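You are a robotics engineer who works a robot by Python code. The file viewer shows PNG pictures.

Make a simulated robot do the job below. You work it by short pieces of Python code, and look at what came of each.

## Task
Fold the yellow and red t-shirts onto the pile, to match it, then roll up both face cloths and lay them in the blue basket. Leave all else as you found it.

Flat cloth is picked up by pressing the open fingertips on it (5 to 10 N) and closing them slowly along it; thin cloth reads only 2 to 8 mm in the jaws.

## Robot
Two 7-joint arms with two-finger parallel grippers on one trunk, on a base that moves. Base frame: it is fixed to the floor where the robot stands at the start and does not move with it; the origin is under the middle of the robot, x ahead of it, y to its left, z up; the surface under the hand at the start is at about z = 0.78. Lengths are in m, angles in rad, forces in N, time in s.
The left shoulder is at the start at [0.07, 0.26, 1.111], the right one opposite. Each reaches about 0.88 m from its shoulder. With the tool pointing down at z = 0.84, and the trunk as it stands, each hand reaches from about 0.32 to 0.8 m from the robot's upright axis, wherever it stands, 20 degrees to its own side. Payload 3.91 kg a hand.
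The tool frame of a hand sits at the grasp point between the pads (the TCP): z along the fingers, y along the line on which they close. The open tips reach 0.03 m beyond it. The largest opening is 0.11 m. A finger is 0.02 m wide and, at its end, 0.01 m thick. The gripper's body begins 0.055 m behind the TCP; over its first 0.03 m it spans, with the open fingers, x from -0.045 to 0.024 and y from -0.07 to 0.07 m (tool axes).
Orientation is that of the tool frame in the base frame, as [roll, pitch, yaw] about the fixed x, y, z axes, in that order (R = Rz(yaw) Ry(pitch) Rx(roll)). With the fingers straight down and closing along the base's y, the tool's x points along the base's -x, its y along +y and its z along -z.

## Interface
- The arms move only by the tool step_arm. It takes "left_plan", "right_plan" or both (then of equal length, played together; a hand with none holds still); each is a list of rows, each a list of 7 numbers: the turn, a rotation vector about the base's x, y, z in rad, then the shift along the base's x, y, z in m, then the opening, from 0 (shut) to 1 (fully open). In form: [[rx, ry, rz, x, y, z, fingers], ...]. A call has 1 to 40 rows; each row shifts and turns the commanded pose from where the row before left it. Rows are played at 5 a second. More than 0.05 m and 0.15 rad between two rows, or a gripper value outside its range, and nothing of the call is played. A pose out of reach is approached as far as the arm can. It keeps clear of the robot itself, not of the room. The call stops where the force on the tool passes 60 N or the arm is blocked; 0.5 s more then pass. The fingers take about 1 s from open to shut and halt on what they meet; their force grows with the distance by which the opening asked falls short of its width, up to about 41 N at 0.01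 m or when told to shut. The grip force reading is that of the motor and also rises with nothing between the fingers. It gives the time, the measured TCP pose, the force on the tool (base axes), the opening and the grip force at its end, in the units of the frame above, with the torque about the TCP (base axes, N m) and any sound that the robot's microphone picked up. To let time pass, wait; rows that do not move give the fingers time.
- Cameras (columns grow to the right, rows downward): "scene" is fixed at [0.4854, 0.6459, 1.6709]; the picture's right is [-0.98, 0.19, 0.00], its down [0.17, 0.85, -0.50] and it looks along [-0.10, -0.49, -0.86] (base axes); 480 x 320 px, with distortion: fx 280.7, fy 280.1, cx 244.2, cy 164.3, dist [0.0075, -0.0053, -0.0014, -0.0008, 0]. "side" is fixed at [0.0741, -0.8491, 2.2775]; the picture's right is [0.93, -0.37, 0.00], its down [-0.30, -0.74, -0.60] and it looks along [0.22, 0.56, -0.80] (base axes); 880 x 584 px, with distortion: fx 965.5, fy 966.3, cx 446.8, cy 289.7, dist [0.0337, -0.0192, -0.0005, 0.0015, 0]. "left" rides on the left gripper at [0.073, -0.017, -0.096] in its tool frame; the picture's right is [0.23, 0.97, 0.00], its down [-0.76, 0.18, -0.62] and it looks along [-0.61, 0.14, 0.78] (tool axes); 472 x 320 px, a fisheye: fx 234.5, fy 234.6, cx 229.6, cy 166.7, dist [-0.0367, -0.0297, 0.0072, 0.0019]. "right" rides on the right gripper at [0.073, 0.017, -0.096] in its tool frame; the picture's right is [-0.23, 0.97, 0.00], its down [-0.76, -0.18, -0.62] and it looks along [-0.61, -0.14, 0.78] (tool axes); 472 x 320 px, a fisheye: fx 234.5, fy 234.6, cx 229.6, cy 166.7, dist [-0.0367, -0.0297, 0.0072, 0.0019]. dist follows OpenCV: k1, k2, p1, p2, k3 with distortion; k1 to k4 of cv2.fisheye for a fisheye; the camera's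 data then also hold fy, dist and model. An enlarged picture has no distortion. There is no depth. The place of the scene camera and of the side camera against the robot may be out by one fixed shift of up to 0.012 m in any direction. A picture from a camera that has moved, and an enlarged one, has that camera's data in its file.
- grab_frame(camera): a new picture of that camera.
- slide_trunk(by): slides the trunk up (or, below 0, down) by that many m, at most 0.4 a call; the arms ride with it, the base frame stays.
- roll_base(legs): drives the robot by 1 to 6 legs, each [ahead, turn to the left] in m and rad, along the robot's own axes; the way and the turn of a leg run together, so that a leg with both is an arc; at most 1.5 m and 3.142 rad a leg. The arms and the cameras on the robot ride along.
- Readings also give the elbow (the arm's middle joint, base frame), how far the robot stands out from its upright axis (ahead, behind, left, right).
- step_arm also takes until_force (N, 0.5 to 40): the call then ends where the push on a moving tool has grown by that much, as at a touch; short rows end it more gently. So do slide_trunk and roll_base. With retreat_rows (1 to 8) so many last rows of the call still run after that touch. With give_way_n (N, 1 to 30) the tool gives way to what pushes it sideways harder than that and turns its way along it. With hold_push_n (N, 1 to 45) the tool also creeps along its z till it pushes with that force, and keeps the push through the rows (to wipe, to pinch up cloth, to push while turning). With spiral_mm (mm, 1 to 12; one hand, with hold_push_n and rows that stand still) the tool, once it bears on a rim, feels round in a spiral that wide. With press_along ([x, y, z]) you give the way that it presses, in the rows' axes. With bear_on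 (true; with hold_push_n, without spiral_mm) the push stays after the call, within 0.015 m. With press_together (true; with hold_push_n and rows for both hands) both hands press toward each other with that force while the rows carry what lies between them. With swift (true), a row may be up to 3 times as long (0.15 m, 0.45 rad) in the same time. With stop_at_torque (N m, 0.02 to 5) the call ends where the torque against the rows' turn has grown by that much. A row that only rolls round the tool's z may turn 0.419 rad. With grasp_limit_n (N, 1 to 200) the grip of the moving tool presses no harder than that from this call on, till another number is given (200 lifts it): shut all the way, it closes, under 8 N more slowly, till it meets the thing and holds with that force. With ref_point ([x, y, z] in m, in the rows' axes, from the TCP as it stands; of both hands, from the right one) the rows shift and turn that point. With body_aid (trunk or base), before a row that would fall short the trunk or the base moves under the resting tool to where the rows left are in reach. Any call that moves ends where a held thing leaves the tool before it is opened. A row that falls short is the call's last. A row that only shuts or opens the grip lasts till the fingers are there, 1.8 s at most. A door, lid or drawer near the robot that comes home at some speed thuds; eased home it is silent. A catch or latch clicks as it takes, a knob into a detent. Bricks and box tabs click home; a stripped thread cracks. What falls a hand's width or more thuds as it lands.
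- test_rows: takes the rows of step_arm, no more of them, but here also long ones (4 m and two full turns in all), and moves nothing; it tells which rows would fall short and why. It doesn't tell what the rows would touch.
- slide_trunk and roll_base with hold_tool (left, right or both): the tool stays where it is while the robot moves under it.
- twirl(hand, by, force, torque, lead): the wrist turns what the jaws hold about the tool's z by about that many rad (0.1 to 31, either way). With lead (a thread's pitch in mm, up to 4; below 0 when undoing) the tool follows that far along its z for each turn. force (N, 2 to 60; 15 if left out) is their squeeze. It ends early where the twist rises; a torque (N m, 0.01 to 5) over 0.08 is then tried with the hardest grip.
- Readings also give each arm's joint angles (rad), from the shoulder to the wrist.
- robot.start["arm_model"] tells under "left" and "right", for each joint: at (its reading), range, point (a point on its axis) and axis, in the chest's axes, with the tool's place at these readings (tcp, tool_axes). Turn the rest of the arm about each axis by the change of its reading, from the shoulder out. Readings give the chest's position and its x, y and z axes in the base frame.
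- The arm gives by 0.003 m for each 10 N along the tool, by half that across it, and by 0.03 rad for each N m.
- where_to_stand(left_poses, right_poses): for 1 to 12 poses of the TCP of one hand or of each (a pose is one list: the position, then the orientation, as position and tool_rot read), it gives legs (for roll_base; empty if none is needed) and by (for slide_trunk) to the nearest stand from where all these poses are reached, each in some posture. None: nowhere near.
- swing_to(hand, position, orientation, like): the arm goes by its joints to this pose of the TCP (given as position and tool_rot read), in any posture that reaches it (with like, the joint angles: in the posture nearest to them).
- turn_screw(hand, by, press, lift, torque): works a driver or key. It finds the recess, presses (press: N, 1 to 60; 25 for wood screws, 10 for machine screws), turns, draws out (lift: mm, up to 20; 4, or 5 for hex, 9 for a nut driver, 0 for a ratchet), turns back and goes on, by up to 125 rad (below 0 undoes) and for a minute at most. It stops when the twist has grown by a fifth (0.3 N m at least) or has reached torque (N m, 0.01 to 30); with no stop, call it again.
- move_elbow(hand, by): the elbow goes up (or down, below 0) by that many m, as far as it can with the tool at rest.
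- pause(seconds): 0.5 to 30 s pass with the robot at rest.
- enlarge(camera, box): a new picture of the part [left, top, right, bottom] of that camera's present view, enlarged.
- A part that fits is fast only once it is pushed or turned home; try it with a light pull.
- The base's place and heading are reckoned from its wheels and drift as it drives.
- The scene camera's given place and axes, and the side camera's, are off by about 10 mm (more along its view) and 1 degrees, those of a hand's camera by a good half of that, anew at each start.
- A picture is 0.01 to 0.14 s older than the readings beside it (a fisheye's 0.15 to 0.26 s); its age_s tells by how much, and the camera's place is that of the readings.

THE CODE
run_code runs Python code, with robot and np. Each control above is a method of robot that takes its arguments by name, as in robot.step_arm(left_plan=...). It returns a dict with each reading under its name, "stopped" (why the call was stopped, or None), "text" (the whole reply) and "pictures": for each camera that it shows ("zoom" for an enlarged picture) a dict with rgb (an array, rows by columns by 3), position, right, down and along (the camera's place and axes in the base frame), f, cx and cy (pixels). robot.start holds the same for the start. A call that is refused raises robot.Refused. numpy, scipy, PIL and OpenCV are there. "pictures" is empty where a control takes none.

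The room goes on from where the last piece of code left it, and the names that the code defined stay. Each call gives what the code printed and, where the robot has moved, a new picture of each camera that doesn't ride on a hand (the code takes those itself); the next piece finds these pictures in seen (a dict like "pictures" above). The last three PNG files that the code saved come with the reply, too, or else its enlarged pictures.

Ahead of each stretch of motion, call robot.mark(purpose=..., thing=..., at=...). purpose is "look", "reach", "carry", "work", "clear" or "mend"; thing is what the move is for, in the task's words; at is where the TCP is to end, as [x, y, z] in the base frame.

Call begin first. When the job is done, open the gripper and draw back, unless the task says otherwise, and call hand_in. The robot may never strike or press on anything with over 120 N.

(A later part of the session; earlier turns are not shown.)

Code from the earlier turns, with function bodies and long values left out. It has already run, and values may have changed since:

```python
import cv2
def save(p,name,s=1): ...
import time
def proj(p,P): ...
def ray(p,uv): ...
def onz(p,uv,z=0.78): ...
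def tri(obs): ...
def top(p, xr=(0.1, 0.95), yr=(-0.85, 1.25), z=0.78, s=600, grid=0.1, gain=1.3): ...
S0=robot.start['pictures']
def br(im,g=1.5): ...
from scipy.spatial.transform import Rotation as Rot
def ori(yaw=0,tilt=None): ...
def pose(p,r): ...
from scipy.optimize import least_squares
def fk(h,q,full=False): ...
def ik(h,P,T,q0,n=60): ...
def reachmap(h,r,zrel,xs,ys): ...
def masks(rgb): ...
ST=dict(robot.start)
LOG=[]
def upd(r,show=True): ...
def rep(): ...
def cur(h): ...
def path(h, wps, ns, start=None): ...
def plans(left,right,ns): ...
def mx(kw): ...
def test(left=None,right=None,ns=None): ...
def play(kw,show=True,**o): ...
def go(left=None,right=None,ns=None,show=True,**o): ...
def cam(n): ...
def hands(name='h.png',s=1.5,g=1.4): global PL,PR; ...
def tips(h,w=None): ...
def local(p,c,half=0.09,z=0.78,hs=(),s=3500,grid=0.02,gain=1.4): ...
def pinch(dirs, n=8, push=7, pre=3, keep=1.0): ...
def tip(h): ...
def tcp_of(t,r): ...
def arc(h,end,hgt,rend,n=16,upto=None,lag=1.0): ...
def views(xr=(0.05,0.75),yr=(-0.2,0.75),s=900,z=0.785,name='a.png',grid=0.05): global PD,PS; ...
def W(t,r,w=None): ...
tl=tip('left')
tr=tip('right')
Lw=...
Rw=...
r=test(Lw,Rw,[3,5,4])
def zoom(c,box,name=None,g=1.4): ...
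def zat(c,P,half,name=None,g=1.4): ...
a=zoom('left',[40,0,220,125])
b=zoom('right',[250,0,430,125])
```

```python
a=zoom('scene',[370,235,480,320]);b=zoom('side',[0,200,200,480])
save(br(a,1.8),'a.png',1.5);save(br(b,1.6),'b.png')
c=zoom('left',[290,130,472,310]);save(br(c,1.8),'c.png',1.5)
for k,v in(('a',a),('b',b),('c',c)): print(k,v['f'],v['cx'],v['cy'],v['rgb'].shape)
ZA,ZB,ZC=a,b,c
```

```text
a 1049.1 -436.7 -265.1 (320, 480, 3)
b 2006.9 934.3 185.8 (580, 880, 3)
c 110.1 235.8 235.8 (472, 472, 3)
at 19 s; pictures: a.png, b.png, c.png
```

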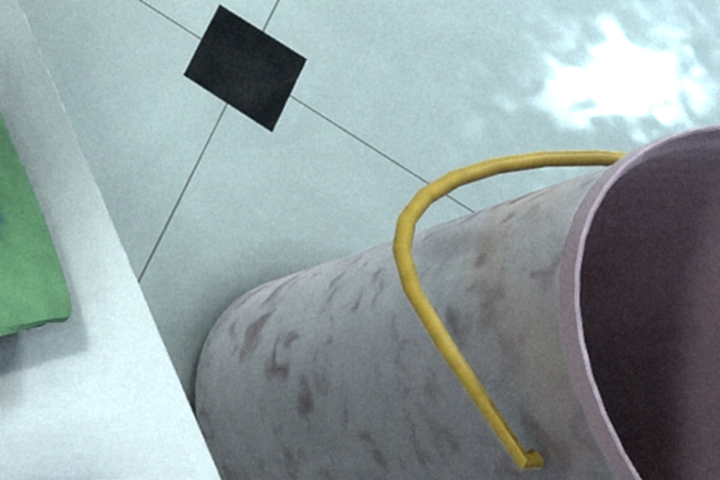

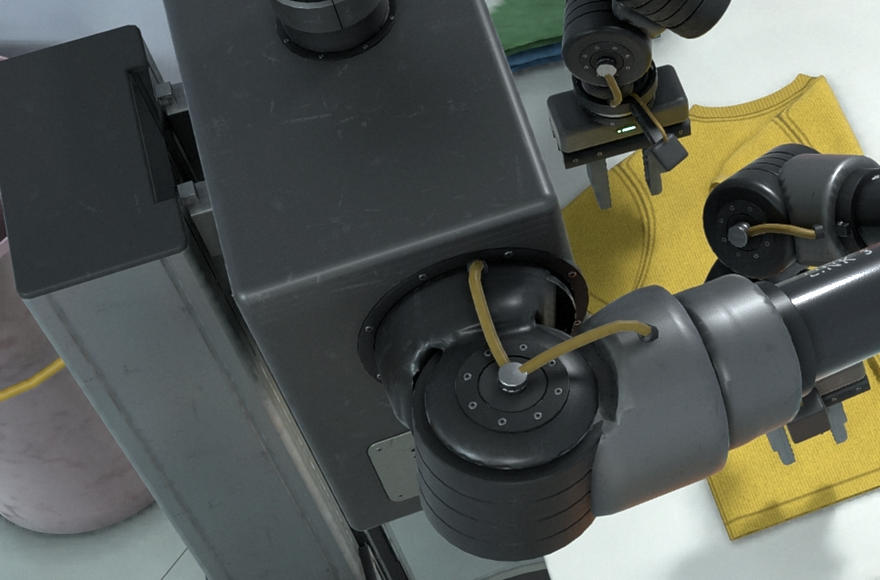

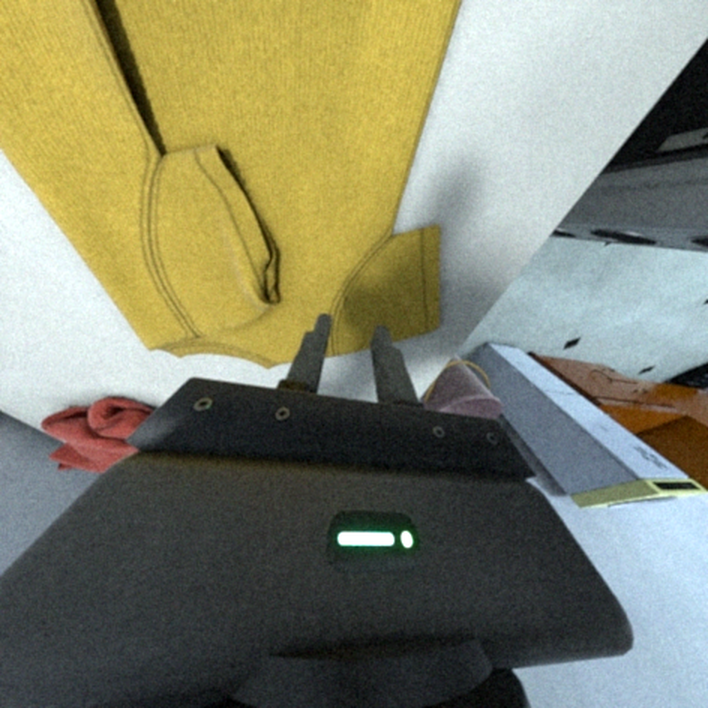

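```python
print(onz(ZA,np.array([[197,400],[205,340],[235,298],[270,280]])/1.5,0))
print(onz(ZB,[[5,520],[40,533],[80,535],[125,522],[155,502]],0))
def segd(a,b,c,d):
    s=np.linspace(0,1,9)[:,None];A=a+(b-a)*s;B=c+(d-c)*s
    return np.linalg.norm(A[:,None]-B[None],axis=2).min()
def caps(h,q):
    P,T,pts,ax=fk(h,q,True)
    z=T[:,2];x=T[:,0];y=T[:,1]
    camp=P+T@np.array([0.073,-0.017 if h=='left' else 0.017,-0.1])
    return [(pts[1],pts[3],0.065),(pts[3],pts[4],0.05),(pts[4],pts[5],0.052),(pts[5],P-0.11*z,0.045),(P-0.08*z-0.01*x-0.045*y,P-0.08*z-0.01*x+0.045*y,0.035),(camp,camp,0.022)]
def clear2(ql,qr): return min(segd(a,b,c,d)-r-s for a,b,r in caps('left',ql) for c,d,s in caps('right',qr))
def tochest(p,r,stand):
    x,y,hd,cz=stand;Rz=Rot.from_euler('z',-hd,degrees=True)
    return Rz.apply(np.array(p)-[x,y,cz]),(Rz*r).as_matrix()
def track(h,poses,stand,q0=None):
    best=None
    for q7 in ((-1.5,1.5) if q0 is None else (None,)):
        q=np.array([1.4,0.3,-2.0,1.8,-1.0,-0.2,q7]) if q0 is None else np.array(q0)
        qs=[];worst=0
        for i,(p,r) in enumerate(poses):
            P,T=tochest(p,r,stand);q,e=ik(h,P,T,q,n=80 if i==0 else 40);qs.append(q);worst=max(worst,e)
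        if best is None or worst<best[0]: best=(worst,qs)
    return best
def TP(t,r): return (tcp_of(t,r),r)
def mk(yaw,v,lead,axis_yaw=0):
    # hands on a line of direction axis_yaw; v: wrist lean along that line; lead: wrist lean to the left of that line
    Rz=Rot.from_euler('z',axis_yaw,degrees=True)
    return Rz*Rot.from_rotvec([-lead,0,0],degrees=True)*Rot.from_rotvec([0,v,0],degrees=True)*ori(yaw)
def hem(x,yaw,v): return [TP([x,y,z],mk(yaw,v,l)) for y,z,l in((-0.06,0.782,0),(0.03,0.9,5),(0.13,0.93,10),(0.23,0.9,15),(0.32,0.81,20))]
t0=time.time()
for st in [(0,0,20,1.31),(0,0,30,1.31),(-0.1,0,20,1.25),(-0.1,0.1,10,1.25),(-0.1,0.15,0,1.25),(-0.08,0.2,0,1.31),(-0.08,0.2,-10,1.31),(-0.05,0.25,-15,1.31),(-0.05,0.3,-25,1.31)]:
    s=str(st)
    for far in('left','right'):
        near='right' if far=='left' else 'left'
        bf=min([track(far,hem(0.412,yw,18),st)+(yw,) for yw in(0,180)],key=lambda a:a[0])
        bn=min([track(near,hem(0.312,yw,-18),st)+(yw,) for yw in(0,180)],key=lambda a:a[0])
        d={far:bf[1],near:bn[1]}
        s+='  far=%s e %.3f(%d) %.3f(%d) clr %.3f'%(far,bf[0],bf[2],bn[0],bn[2],min(clear2(a,b) for a,b in zip(d['left'],d['right'])))
    print(s)
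print(time.time()-t0)
```

```text
[[-0.32621205  0.70710321  0.        ]
 [-0.35754257  0.6605169   0.        ]
 [-0.40352792  0.6315088   0.        ]
 [-0.44493047  0.62303455  0.        ]]
[[-0.5730863   0.69069358  0.        ]
 [-0.53429491  0.65556702  0.        ]
 [-0.48798446  0.63402007  0.        ]
 [-0.43283978  0.63149756  0.        ]
 [-0.393324    0.6461026   0.        ]]
(0, 0, 20, 1.31)  far=left e 0.091(180) 0.079(180) clr -0.006  far=right e 0.126(0) 0.013(180) clr -0.007
(0, 0, 30, 1.31)  far=left e 0.152(180) 0.099(0) clr -0.030  far=right e 0.074(0) 0.006(0) clr 0.043
(-0.1, 0, 20, 1.25)  far=left e 0.129(180) 0.118(180) clr -0.036  far=right e 0.141(0) 0.022(180) clr -0.017
(-0.1, 0.1, 10, 1.25)  far=left e 0.146(0) 0.101(0) clr 0.017  far=right e 0.124(0) 0.034(0) clr 0.009
(-0.1, 0.15, 0, 1.25)  far=left e 0.128(0) 0.111(180) clr -0.030  far=right e 0.142(0) 0.042(0) clr 0.010
(-0.08, 0.2, 0, 1.31)  far=left e 0.154(0) 0.078(180) clr -0.009  far=right e 0.113(0) 0.052(0) clr 0.001
(-0.08, 0.2, -10, 1.31)  far=left e 0.093(0) 0.050(180) clr -0.003  far=right e 0.165(0) 0.009(0) clr 0.002
(-0.05, 0.25, -15, 1.31)  far=left e 0.092(0) 0.044(180) clr -0.003  far=right e 0.145(0) 0.028(180) clr -0.003
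(-0.05, 0.3, -25, 1.31)  far=left e 0.071(0) 0.040(180) clr -0.003  far=right e 0.167(0) 0.025(180) clr -0.011
4.218503475189209
at 19 s; pictures: none, as the robot has not moved
```

```python
def bestq(h,p,r,st):
    P,T=tochest(p,r,st);best=None
    for q3 in(-2.0,-1.4):
      for q7 in(-1.5,1.5):
        q,e=ik(h,P,T,np.array([1.4,0.3,q3,1.8,-1.0,-0.2,q7]),n=80)
        if best is None or e<best[1]-1e-4: best=(q,e)
      if best[1]<1e-3: break
    return best
def pairtest(st,lp,rp):
    ql,el=bestq('left',*lp,st);qr,er=bestq('right',*rp,st)
    return el,er,clear2(ql,qr),ql,qr
for name,y,lead in(('pick',0.32,0),('end',-0.06,-15)):
  for bx,by in((-0.08,0),(-0.08,-0.1),(-0.15,-0.1)):
    for hd in((30,45,60) if name=='pick' else (-5,10,25)):
        s='%s base %.2f %.2f hd %d:'%(name,bx,by,hd)
        for cz in(1.2,1.31):
          for vl,vr in((-15,10),(-25,0)):
            el,er,c,ql,qr=pairtest((bx,by,hd,cz),TP([0.30,y,0.785],mk(0,vl,lead)),TP([0.425,y,0.785],mk(0,vr,lead)))
            s+=' | %.3f %.3f c%.3f'%(el,er,c)
        print(s)
```

```text
pick base -0.08 0.00 hd 30: | 0.000 0.000 c0.043 | 0.000 0.000 c0.036 | 0.000 0.024 c0.031 | 0.000 0.000 c0.036
pick base -0.08 0.00 hd 45: | 0.000 0.000 c0.043 | 0.000 0.000 c0.036 | 0.000 0.000 c0.043 | 0.000 0.000 c0.036
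pick base -0.08 0.00 hd 60: | 0.000 0.000 c0.043 | 0.000 0.000 c0.036 | 0.000 0.000 c0.043 | 0.000 0.000 c0.036
pick base -0.08 -0.10 hd 30: | 0.000 0.066 c0.036 | 0.000 0.066 c0.022 | 0.000 0.090 c0.035 | 0.000 0.086 c0.040
pick base -0.08 -0.10 hd 45: | 0.000 0.005 c0.041 | 0.000 0.000 c0.036 | 0.000 0.036 c0.029 | 0.000 0.000 c0.036
pick base -0.08 -0.10 hd 60: | 0.000 0.000 c0.043 | 0.000 0.000 c0.036 | 0.000 0.000 c0.043 | 0.000 0.000 c0.036
pick base -0.15 -0.10 hd 30: | 0.000 0.086 c0.014 | 0.000 0.076 c0.020 | 0.000 0.135 c0.059 | 0.000 0.101 c0.030
pick base -0.15 -0.10 hd 45: | 0.000 0.044 c0.021 | 0.000 0.033 c0.027 | 0.000 0.081 c0.016 | 0.000 0.030 c0.024
pick base -0.15 -0.10 hd 60: | 0.019 0.000 c0.060 | 0.000 0.000 c0.036 | 0.087 0.005 c0.097 | 0.005 0.000 c0.040
end base -0.08 0.00 hd -5: | 0.015 0.000 c0.037 | 0.041 0.000 c0.016 | 0.007 0.000 c0.041 | 0.027 0.000 c0.026
end base -0.08 0.00 hd 10: | 0.067 0.000 c0.032 | 0.079 0.000 c0.015 | 0.048 0.000 c0.042 | 0.045 0.000 c0.037
end base -0.08 0.00 hd 25: | 0.116 0.000 c0.057 | 0.111 0.003 c0.046 | 0.022 0.000 c0.055 | 0.005 0.000 c0.039
end base -0.08 -0.10 hd -5: | 0.000 0.000 c0.043 | 0.004 0.000 c0.033 | 0.000 0.000 c0.039 | 0.000 0.000 c0.036
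end base -0.08 -0.10 hd 10: | 0.009 0.000 c0.040 | 0.030 0.000 c0.023 | 0.000 0.000 c0.043 | 0.012 0.000 c0.032
end base -0.08 -0.10 hd 25: | 0.060 0.000 c0.026 | 0.061 0.000 c0.034 | 0.030 0.000 c0.044 | 0.028 0.000 c0.042
end base -0.15 -0.10 hd -5: | 0.000 0.000 c0.001 | 0.000 0.000 c0.036 | 0.000 0.020 c0.001 | 0.000 0.000 c0.009
end base -0.15 -0.10 hd 10: | 0.003 0.000 c0.044 | 0.004 0.000 c0.035 | 0.000 0.000 c0.043 | 0.007 0.000 c0.033
end base -0.15 -0.10 hd 25: | 0.050 0.000 c0.051 | 0.044 0.000 c0.041 | 0.000 0.000 c0.043 | 0.000 0.000 c0.036
at 19 s; pictures: none, as the robot has not moved
```

```python
robot.mark(purpose='reach',thing='yellow t-shirt',at=[0.128,0.242,0.813])
r=upd(robot.roll_base(legs=[[-0.09,0]]));print(ST['robot x, y, heading'])
hands()
save(np.hstack([local(PL,(0.15,0.24),hs=['left'],z=0.785),local(PR,(0.22,-0.06),hs=['right'],z=0.785)]),'a.png')
```

```text
t 20.6 stopped None
  left [0.1366 0.2394 0.8647] rv [ 2.5  2.5 90.2] F [0.0, 0.1, 0.2] w 0.0351 gf 0.1 q [ 1.27  0.49 -2.24  2.45 -1.19 -0.74 -1.25] el [0.302, 0.417, 1.189]
  right [ 0.1968 -0.0625  0.8702] rv [  4.9  -4.9 -89.8] F [-0.1, -0.3, -0.4] w 0.0342 gf 0.2 q [ 1.4  -0.12 -2.21  2.18 -1.21 -0.56 -0.85] el [0.345, -0.187, 1.23]
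[-0.0924, 0.0008, 0.002]
at 21 s; pictures: scene, side, h.png, a.png
```

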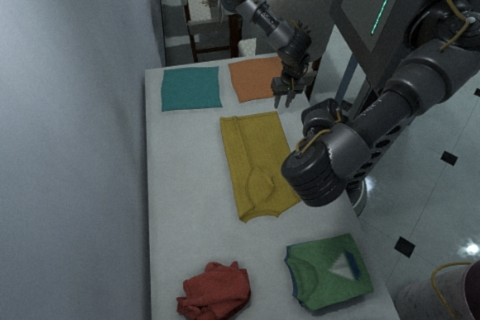

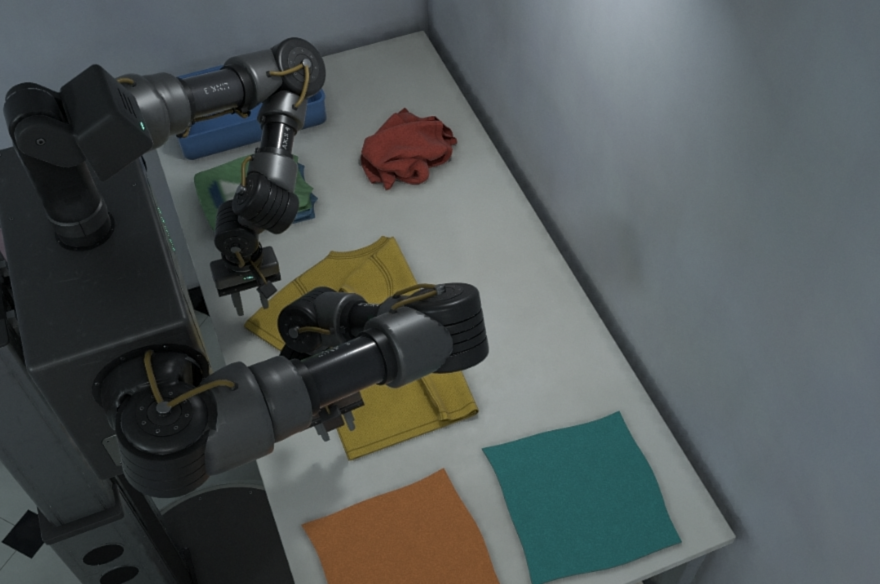

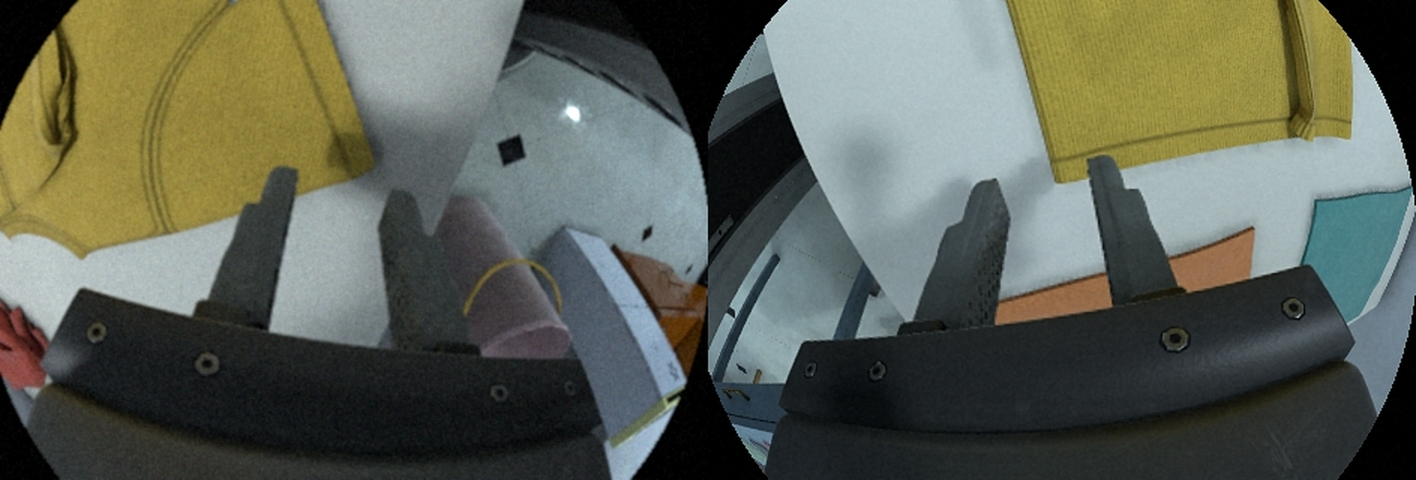

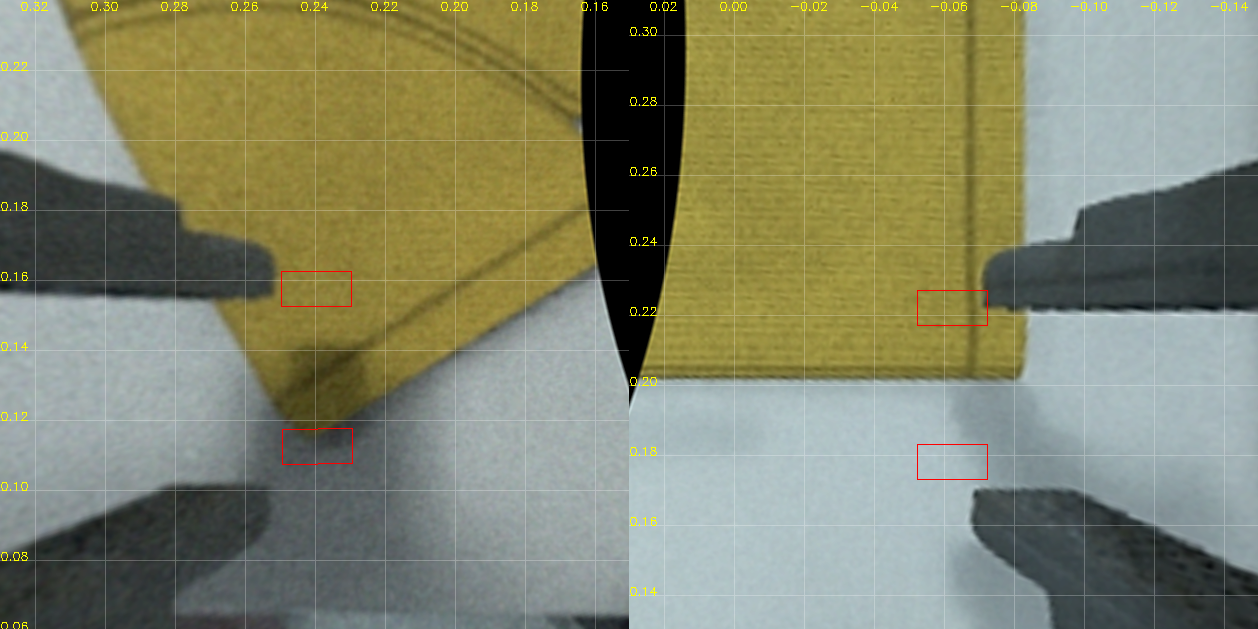

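```python
def overlay_f(h,p,st,s=4,box=(130,70,330,240)):
    P=np.array(st[h+'_position']);r=Rot.from_euler('xyz',st[h+'_tool_rot']);w=st[h+'_grip_width']
    im=cv2.resize(br(p,1.8),None,fx=s,fy=s,interpolation=cv2.INTER_CUBIC)
    for sg in(1,-1):
        for pts in([[.01,sg*w/2,-0.04],[.01,sg*w/2,0.03],[.01,sg*(w/2+.01),0.03],[.01,sg*(w/2+.01),0.01]],[[-.01,sg*w/2,-0.04],[-.01,sg*w/2,0.03],[.01,sg*w/2,0.03]]):
            uv=(proj(p,P+r.apply(pts))+0.5)*s;cv2.polylines(im,[uv.astype(np.int32)],False,(255,0,0),1)
    return im[box[1]*s:box[3]*s,box[0]*s:box[2]*s]
save(np.hstack([overlay_f('left',PL,ST),overlay_f('right',PR,ST)]),'a.png')
save(np.vstack([overlay_f('left',S0['left'],robot.start,3,(60,70,420,240)),overlay_f('right',S0['right'],robot.start,3,(60,70,420,240))]),'b.png')
```

```text
at 21 s; pictures: a.png, b.png
```

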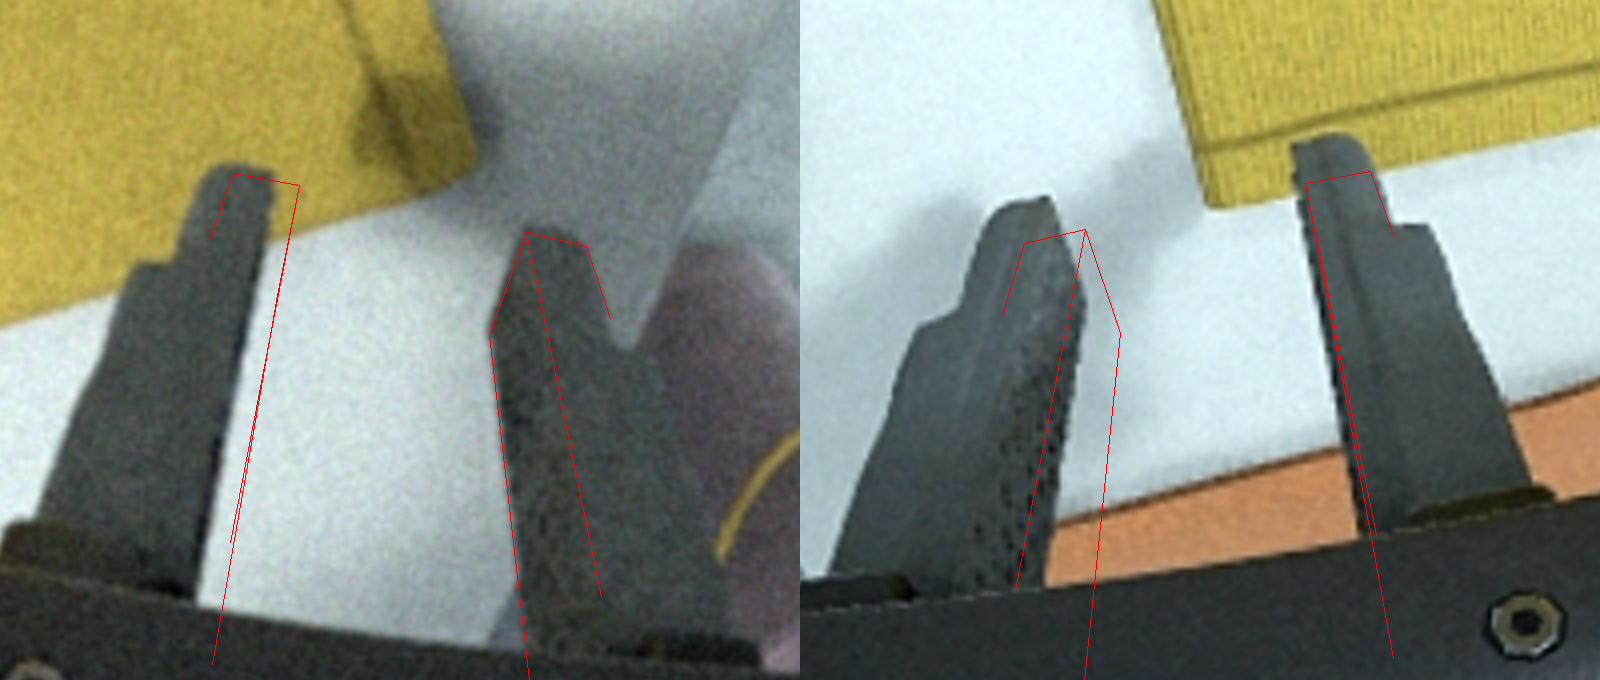

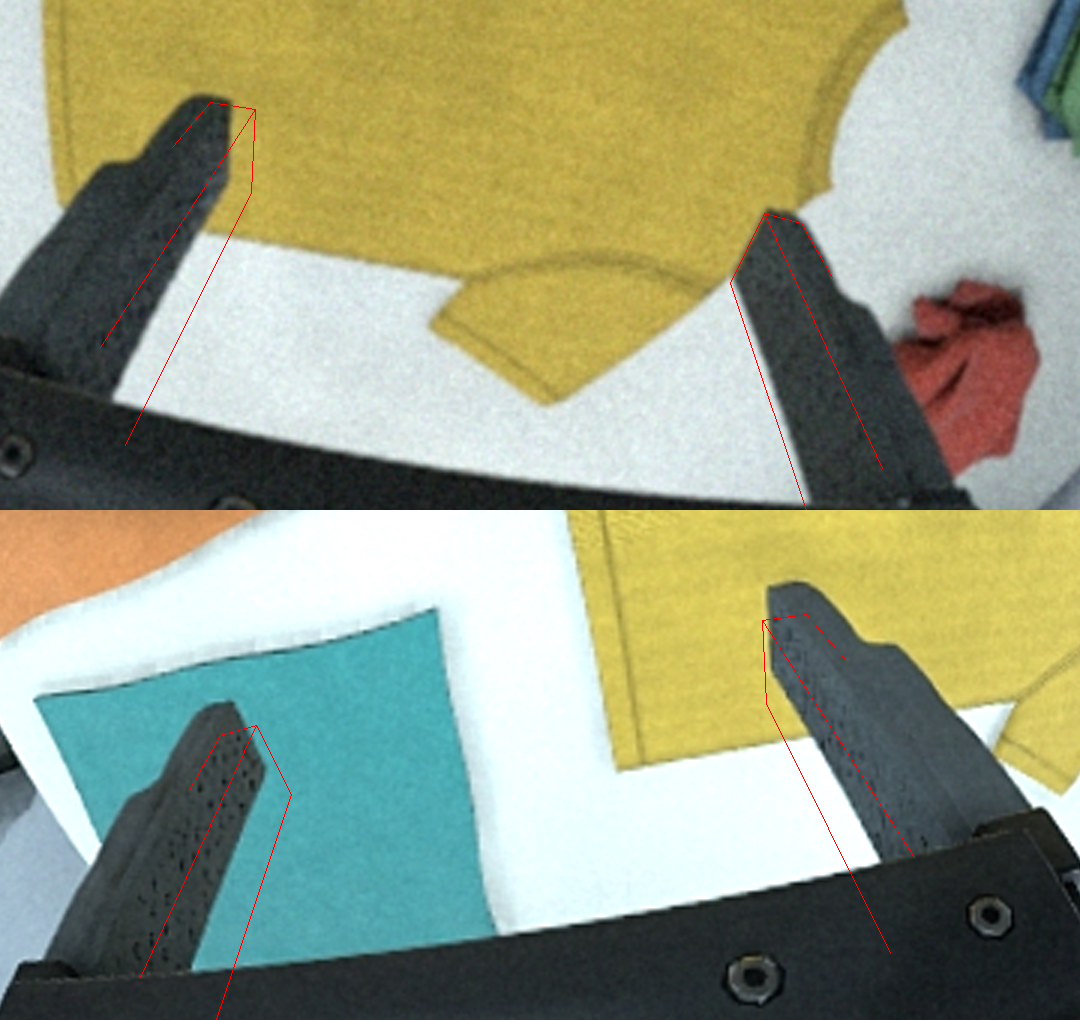

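```python
CORN={'y1':(0.53,-0.088),'y2':(0.625,0.247),'y3':(0.572,0.158),'y5':(0.2,-0.085),'y6':(0.11,0.245),'y7':(0.163,0.16),
 't1':(0.425,-0.158),'t2':(0.405,-0.395),'t3':(0.67,-0.177),'t4':(0.648,-0.42),'o1':(0.345,-0.16),'o2':(0.35,-0.42),'o3':(0.1,-0.17),'o4':(0.1,-0.41)}
def findcorner(p,c,col,half=0.05,s=2000):
    xr=(c[0]-half,c[0]+half);yr=(c[1]-half,c[1]+half)
    uvc=proj(p,np.array([c[0],c[1],0.784]));H,Wd=p['rgb'].shape[:2]
    if not(8<uvc[0]<Wd-8 and 8<uvc[1]<H-8): return None
    im=top(p,xr,yr,z=0.784,s=s,grid=0,gain=1);f=cv2.GaussianBlur(im,(0,0),1.5).astype(float)
    ch={'y':(f[...,0]+f[...,1])/2-f[...,2],'t':(f[...,1]+f[...,2])/2-f[...,0],'o':f[...,0]-f[...,2]}[col]
    m0=masks(im)[{'y':'yellow','t':'teal','o':'orange'}[col]]
    if m0.mean()<0.08: return None
    bg=(~m0)&(im.mean(2)>70)
    if bg.mean()<0.2: return None
    m=(ch>(np.median(ch[m0])+np.median(ch[bg]))/2).astype(np.uint8)
    cs,_=cv2.findContours(m,cv2.RETR_EXTERNAL,cv2.CHAIN_APPROX_NONE);C=max(cs,key=len)[:,0].astype(float);n=len(C);k=30
    a=np.roll(C,k,0)-C;b=np.roll(C,-k,0)-C;cos=(a*b).sum(1)/np.linalg.norm(a,axis=1)/np.linalg.norm(b,axis=1)
    cos[np.linalg.norm(C-half*s,axis=1)>0.03*s]=-2;i=cos.argmax()
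    if cos[i]<-0.6: return None
    Ls=[]
    for sg in(1,-1):
        pts=C[(i+sg*np.arange(10,40))%n];mu=pts.mean(0);u,sv,vt=np.linalg.svd(pts-mu)
        if sv[1]/np.sqrt(30)>1.0: return None
        Ls.append((vt[1],vt[1]@mu))
        o=(mu+vt[1]*12).astype(int);o2=(mu-vt[1]*12).astype(int)
        oo=o if not m[np.clip(o[1],0,199),np.clip(o[0],0,199)] else o2
        if im[np.clip(oo[1],0,199),np.clip(oo[0],0,199)].mean()<60: return None
    q=np.linalg.solve([Ls[0][0],Ls[1][0]],[Ls[0][1],Ls[1][1]])
    return np.array([xr[1]-q[1]/s,yr[1]-q[0]/s,0.784])
VIEWS=[(k,S0[k],robot.start,0) for k in S0]+[(n,p,st,1) for n,p,st in LOG if st['t']<7]+[(n,p,st,2) for n,p,st in LOG if 18<st['t']<19]+[('scene',seen['scene'],ST,2),('side',seen['side'],ST,2)]
OBS=[]
for n,p,st,ph in VIEWS:
    s=n+str(ph)
    for k,c in CORN.items():
        if ph==2 and k in('y1','y2','y3'): continue
        try: q=findcorner(p,c,k[0])
        except Exception as e: q=None
        if q is not None: OBS.append((n,p,st,k,proj(p,q)));s+=' %s(%.3f,%.3f)'%(k,q[0],q[1])
    print(s)
```

```text
scene0 y1(0.532,-0.083) y2(0.627,0.252) y3(0.572,0.162) y6(0.110,0.250) t1(0.425,-0.151) t2(0.405,-0.396) t3(0.671,-0.175) t4(0.647,-0.416)
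right0 y1(0.522,-0.091) y2(0.618,0.246) t1(0.411,-0.159) t2(0.389,-0.410) o1(0.338,-0.167) o2(0.345,-0.420)
left0 y2(0.623,0.240) y3(0.570,0.151) t1(0.418,-0.165) o1(0.343,-0.173)
side0 y2(0.628,0.269) y3(0.571,0.176) t3(0.675,-0.165) t4(0.654,-0.416) o1(0.347,-0.152)
left1
right1 y5(0.197,-0.083) o1(0.344,-0.157) o3(0.083,-0.166)
left2 y7(0.168,0.150)
right2 y5(0.202,-0.084) t1(0.419,-0.149)
scene2 t1(0.425,-0.153) t2(0.404,-0.396) t3(0.670,-0.176) t4(0.649,-0.415) o1(0.348,-0.159) o2(0.356,-0.402) o3(0.101,-0.169)
side2 y5(0.202,-0.080) t1(0.421,-0.143) t3(0.675,-0.165) t4(0.654,-0.416) o1(0.346,-0.153) o3(0.092,-0.160)
scene2 y5(0.210,-0.085) t1(0.425,-0.152) t2(0.407,-0.395) t3(0.670,-0.178) t4(0.646,-0.415) o1(0.349,-0.159) o2(0.354,-0.404)
side2 y5(0.202,-0.079) t1(0.421,-0.143) t3(0.675,-0.165) t4(0.654,-0.416) o1(0.347,-0.152) o3(0.093,-0.161)
at 21 s; pictures: none, as the robot has not moved
```

```python
def mark_tips(z,h):
    im=br(z,1.7).copy()
    for t in tips(h):
        uv=proj(z,t);cv2.polylines(im,[np.round(uv).astype(np.int32)],True,(255,0,0),1)
    return im
zs={}
for c,h in(('side','left'),('side','right'),('scene','right')):
    zs[c,h]=zat(c,tip(h),49 if c=='side' else 27)
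    print(c,h,[np.round(proj(zs[c,h],t.mean(0)),1) for t in tips(h)])
save(mark_tips(zs['side','left'],'left'),'a.png');save(mark_tips(zs['side','right'],'right'),'b.png');save(mark_tips(zs['scene','right'],'right'),'c.png',2)
```

```text
side left [array([369.4, 312.9]), array([511.8, 273.1])]
side right [array([515.5, 261.3]), array([368.6, 321.3])]
scene right [array([211.6, 162.7]), array([275.3, 157.9])]
at 21 s; pictures: a.png, b.png, c.png
```

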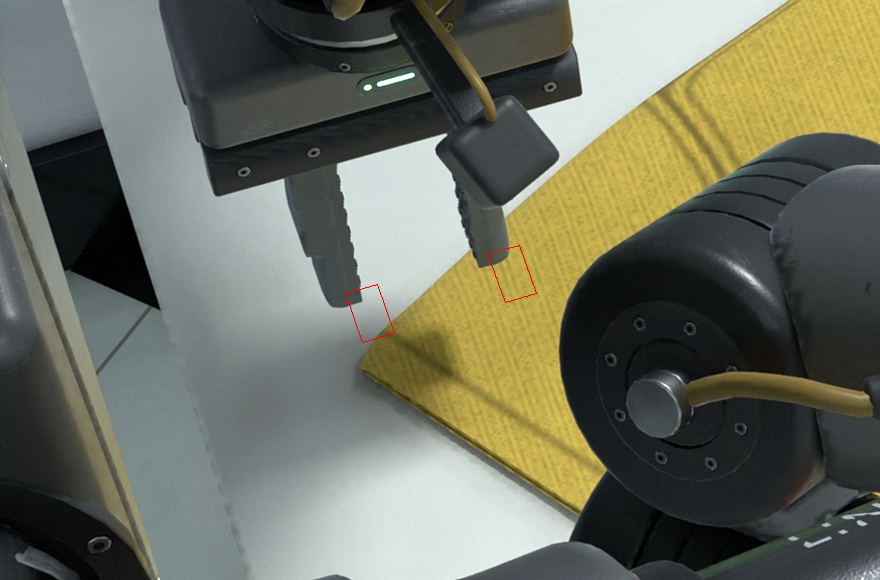

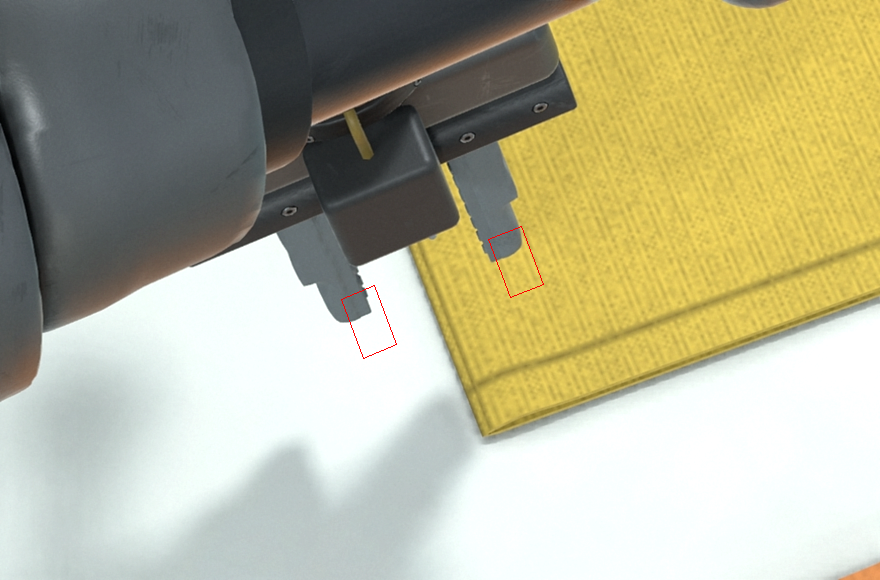

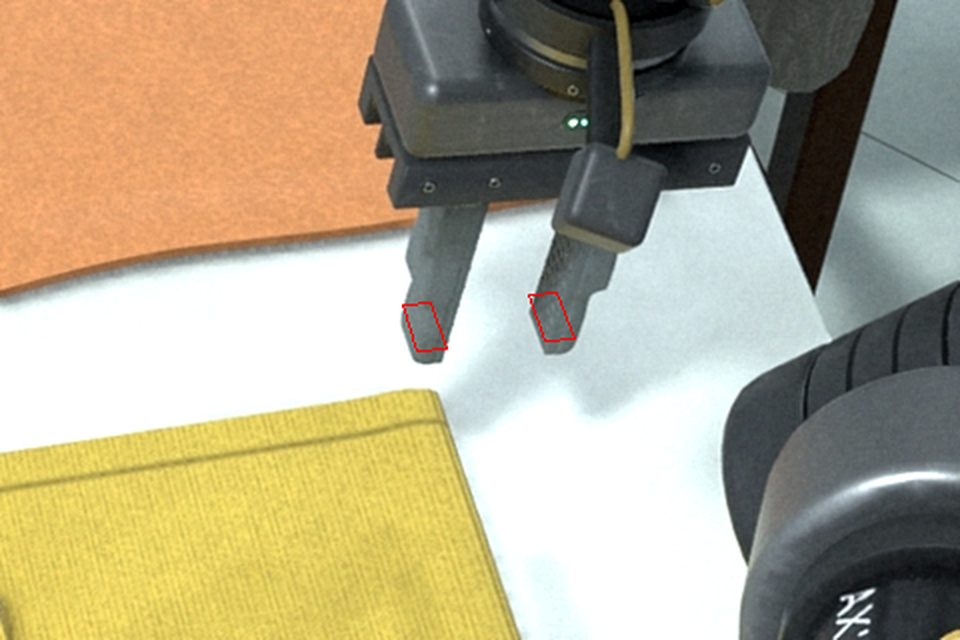

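```python
def toolpt(st,h,v): return np.array(st[h+'_position'])+Rot.from_euler('xyz',st[h+'_tool_rot']).apply(v)
FO=[] # (cam, pic, state, hand, x, sign, uv, sigma)
S1=dict(ST)
FO+=[('left',PL,S1,'left',.01,-1,(197.5,112.75),1),('left',PL,S1,'left',.01,1,(261.5,126.5),1),('left',PL,S1,'left',-.01,1,(252.5,152),1.5)]
FO+=[('left',S0['left'],robot.start,'left',x,s,uv,1.2) for x,s,uv in((.01,-1,(136.2,102.8)),(-.01,-1,(135.5,129.5)),(.01,1,(315.2,139.2)),(-.01,1,(303.8,163.5)))]
FO+=[('right',PR,S1,'right',x,s,uv,1.2) for x,s,uv in((.01,-1,(191.75,118.75)),(-.01,-1,(201,144)),(.01,1,(252.25,105.25)))]
FO+=[('right',S0['right'],robot.start,'right',x,s,uv,1.2) for x,s,uv in((.01,-1,(137.2,133.5)),(-.01,-1,(147.8,155.5)),(.01,1,(315.5,95.5)),(-.01,1,(316.8,122.2)))]
FO+=[('side',zs['side','left'],S1,'left',.01,1,(362,301),6),('side',zs['side','left'],S1,'left',.01,-1,(479,267),6),('side',zs['side','right'],S1,'right',-.01,-1,(371,313),6),('side',zs['side','right'],S1,'right',-.01,1,(492,262),6)]
FO+=[('scene',zs['scene','right'],S1,'right',.01,1,(221.5,180.5),3),('scene',zs['scene','right'],S1,'right',.01,-1,(272.5,176.5),3)]
CAL={k:np.zeros(6) for k in('scene','side','left','right')}
def fixp(n,p,c=None):
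    if p.get('fixed') : return p
    c=CAL[n] if c is None else c
    M=np.array([p['right'],p['down'],p['along']]).T;M2=M@cv2.Rodrigues(c[3:])[0]
    q=dict(p);q.update(position=p['position']+M@c[:3],right=M2[:,0],down=M2[:,1],along=M2[:,2],fixed=True);return q
keys=sorted({o[3] for o in OBS});cams=['scene','side','left','right']
def res(x):
    C={k:x[6*i:6*i+6] for i,k in enumerate(cams)};pts={k:x[26+2*i:28+2*i] for i,k in enumerate(keys)};dw,fw=x[24:26];r=[]
    for n,p,st,k,uv in OBS: r+=list((proj(fixp(n,p,C[n]),np.r_[pts[k],0.784])-uv)/(0.7 if n in('scene','side') else 1.5))
    for n,p,st,h,xx,sg,uv,s in FO: r+=list((proj(fixp(n,p,C[n]),toolpt(st,h,[np.sign(xx)*(0.01+fw),sg*(st[h+'_grip_width']/2+dw),0.03]))-uv)/s)
    for k in cams:
        a=1 if k in('scene','side') else 0.55
        r+=list(C[k][:3]/(0.01*a))+list(C[k][3:]/(0.012*a))
    r+=[dw/0.002,fw/0.001]
    return np.array(r)
x0=np.r_[np.zeros(26),np.array([CORN[k] for k in keys]).ravel()]
sol=least_squares(res,x0,loss='soft_l1');print(np.sqrt(np.mean(res(x0)**2)),np.sqrt(np.mean(res(sol.x)**2)))
for i,k in enumerate(cams): CAL[k]=sol.x[6*i:6*i+6].copy();print(k,np.round(CAL[k][:3]*1000,1),np.round(np.degrees(CAL[k][3:]),2))
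print(sol.x[24:26],{k:np.round(sol.x[26+2*i:28+2*i],4) for i,k in enumerate(keys)})
def cam(n):
    p=robot.grab_frame(camera=n)['pictures'][n];LOG.append((n,p,dict(ST)));return fixp(n,p)
def zoom(c,box,name=None,g=1.4):
    z=robot.enlarge(camera=c,box=[int(b) for b in box])['pictures']['zoom']
    if name: save(br(z,g),name)
    return fixp(c,z) if c in('scene','side') else z
hands();views()
save(np.hstack([local(PL,(0.15,0.24),hs=['left'],z=0.784),local(PR,(0.22,-0.06),hs=['right'],z=0.784)]),'b.png')
```

```text
3.894965460866466 0.4738014054689039
scene [ 2.   1.6 -3.6] [ 0.29 -0.06  0.13]
side [ 6.   4.2 10.3] [-0.3   0.05  0.55]
left [1.1 0.6 4.3] [-0.15  0.37 -0.09]
right [2.6 4.8 6.1] [-0.2   0.14  0.02]
[ 0.00163182 -0.0005081 ] {'o1': array([ 0.3463, -0.1655]), 'o2': array([ 0.3528, -0.4145]), 'o3': array([ 0.0951, -0.1708]), 't1': array([ 0.4206, -0.1571]), 't2': array([ 0.4013, -0.4064]), 't3': array([ 0.6706, -0.1821]), 't4': array([ 0.6481, -0.4291]), 'y1': array([ 0.5305, -0.0896]), 'y2': array([0.6271, 0.2469]), 'y3': array([0.5706, 0.1565]), 'y5': array([ 0.204 , -0.0917]), 'y6': array([0.1075, 0.2478]), 'y7': array([0.1665, 0.1528])}
at 21 s; pictures: h.png, a.png, b.png
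```

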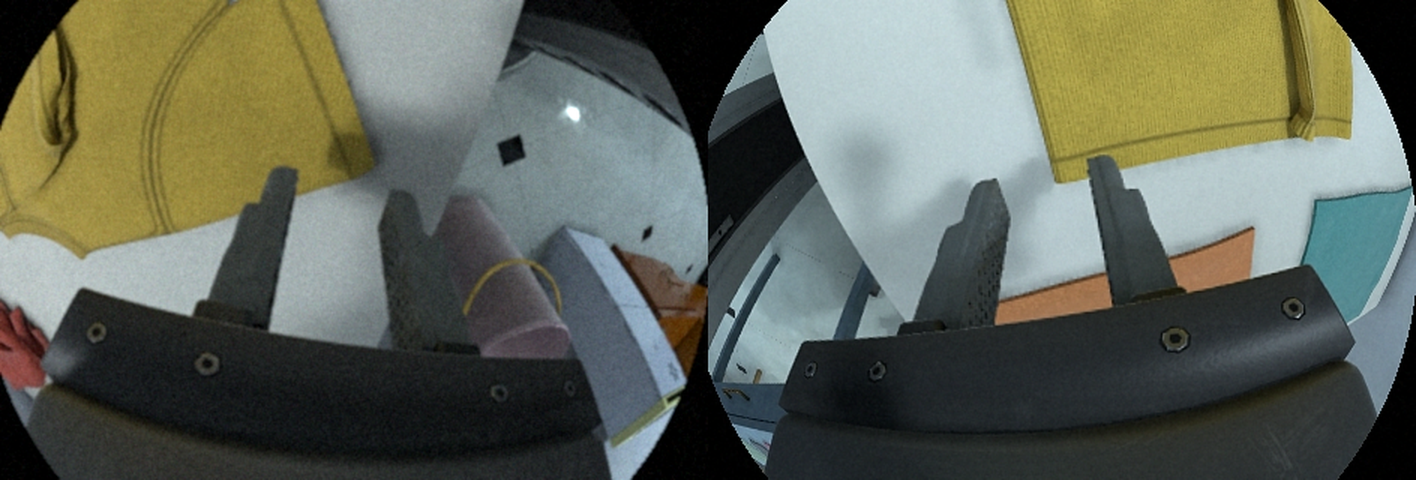

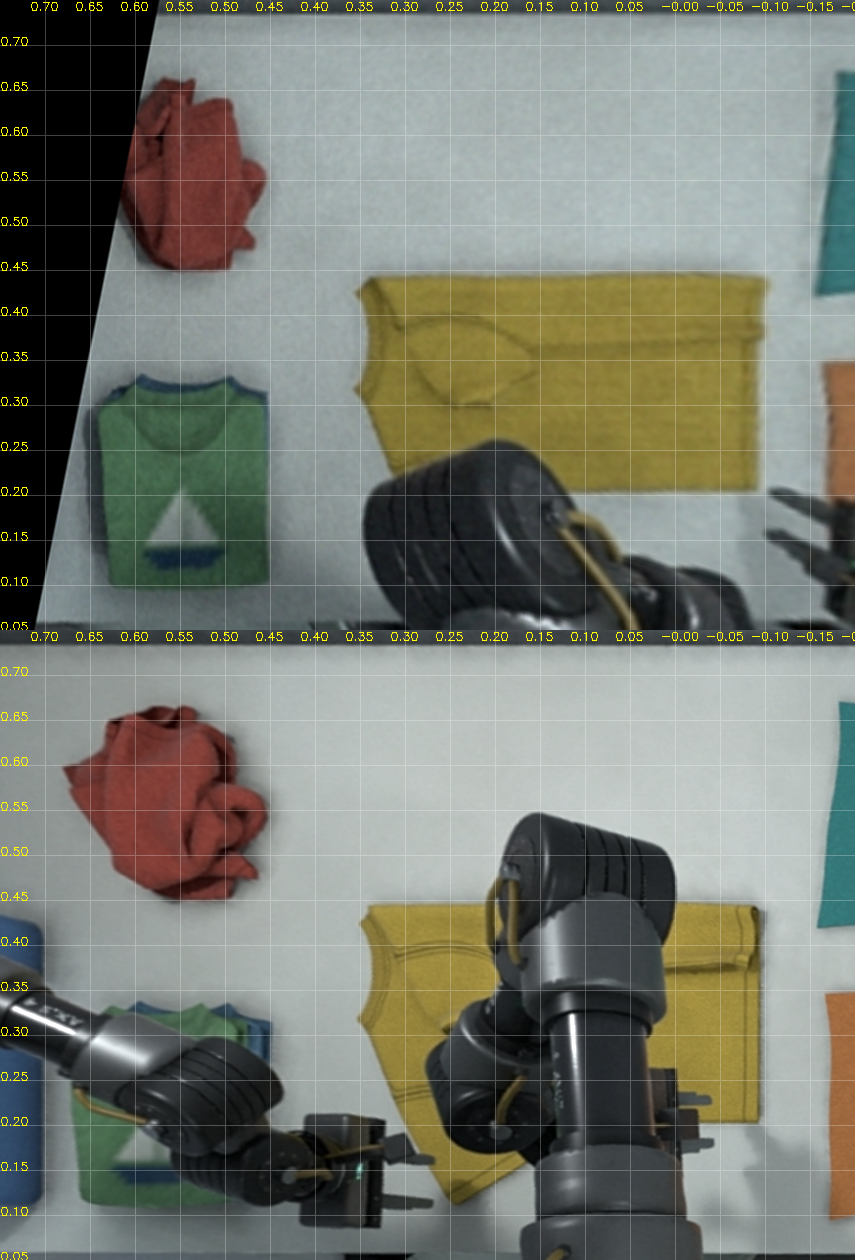

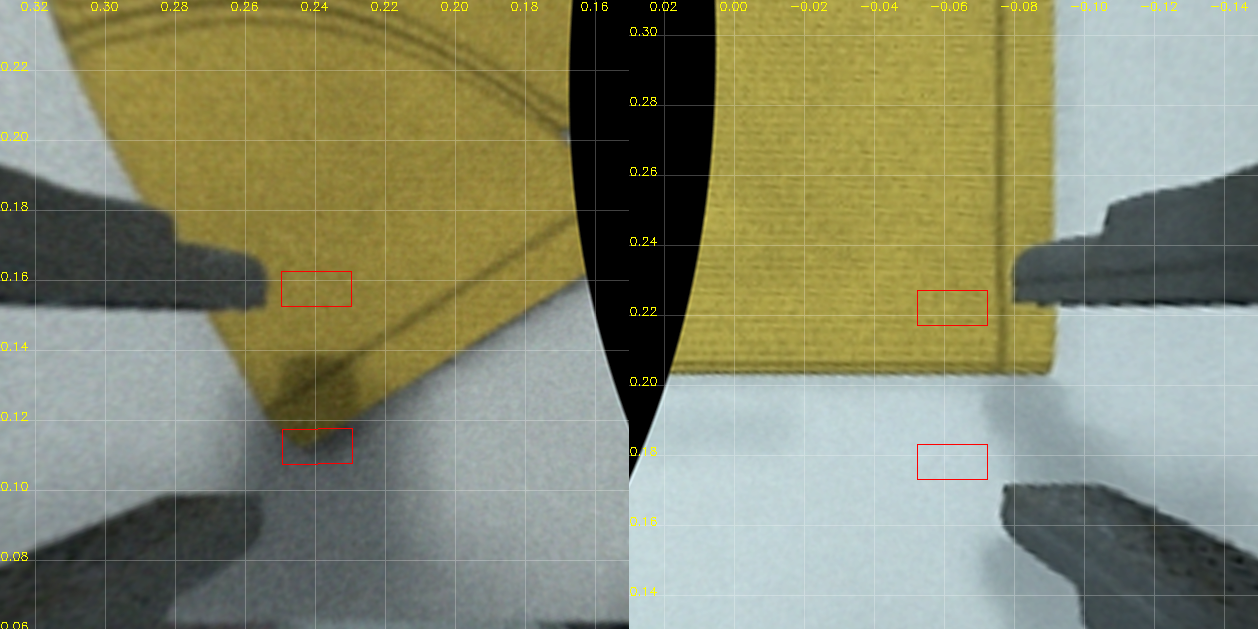

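```python
def down(Lt,Rt,Lr,Rr,w=0.032,n=4,zc=0.792,f=4):
    # fingertip targets; come to zc then feel for the table
    L=None if Lt is None else [W([Lt[0],Lt[1],zc],Lr,w)];R=None if Rt is None else [W([Rt[0],Rt[1],zc],Rr,w)]
    r=test(L,R,[n])
    if 'every row' not in r['text']: return False
    go(L,R,[n],show=False)
    L=None if Lt is None else [W([Lt[0],Lt[1],0.774],Lr,w)];R=None if Rt is None else [W([Rt[0],Rt[1],0.774],Rr,w)]
    go(L,R,[5],until_force=f,show=False);return True
if down([0.130,0.241],[0.2185,-0.068],ori(90,[0,-3,0]),ori(-90,[0,-3,0])):
    rep();pinch({'left':[1,0,0],'right':[1,0,0]});hands()
    print(tip('left'),tip('right'))
    Lw=arc('left',[0.391,0.241,0.803],0.085,ori(90,[0,35,0]));Rw=arc('right',[0.311,-0.068,0.803],0.028,ori(-90,[0,40,0]))
    test(Lw,Rw,[1]*16)
```

```text
{'left_plan': (np.float64(0.0109), np.float64(0.027), 4), 'right_plan': (np.float64(0.0131), np.float64(0.014), 4)}
every row is in reach
STOP: stopped in row 5 (left hand): the force on the tool changed by as much as was asked; the commanded pose now lies on the row's line, as far along as the tool got
t 23.4 stopped stopped in row 5 (left hand): the force on the tool changed by as much as was asked; the commanded pose now lies on the row's line, as far along as the tool got
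  left [0.1281 0.2412 0.8128] rv [-2.5 -2.3 89.7] F [-0.2, -0.5, 2.0] w 0.032 gf 0.1 q [ 1.09  0.52 -2.24  2.32 -1.14 -0.96 -1.41] el [0.271, 0.428, 1.136]
  right [ 0.2166 -0.0681  0.8119] rv [  2.5  -2.5 -89.9] F [0.4, 0.0, 0.4] w 0.0313 gf 0.1 q [ 1.29 -0.01 -2.24  1.96 -1.06 -0.55 -1.2 ] el [0.339, -0.23, 1.188]
t 26.2 stopped None
  left [0.1419 0.2409 0.8119] rv [-2.3 -2.6 89.8] F [-1.5, -0.2, 6.4] w 0.0041 gf 5.6 q [ 1.11  0.54 -2.22  2.29 -1.12 -0.92 -1.46] el [0.271, 0.434, 1.142]
  right [ 0.2296 -0.0684  0.8119] rv [  2.6  -2.1 -89.9] F [-1.4, -0.1, 6.1] w 0.0047 gf 10.1 q [ 1.3   0.01 -2.23  1.93 -1.04 -0.53 -1.25] el [0.341, -0.238, 1.192]
["left joints allow a turn about the tool's z of: [1.396, -4.363]", "right joints allow a turn about the tool's z of: [4.363, -1.745]"]
[0.14353725 0.24098462 0.78194483] [ 0.23117672 -0.06824673  0.78194185]
{'left_plan': (np.float64(0.0314), np.float64(0.042), 16), 'right_plan': (np.float64(0.0112), np.float64(0.047), 16)}
every row is in reach
at 26 s; pictures: scene, side, h.png
```

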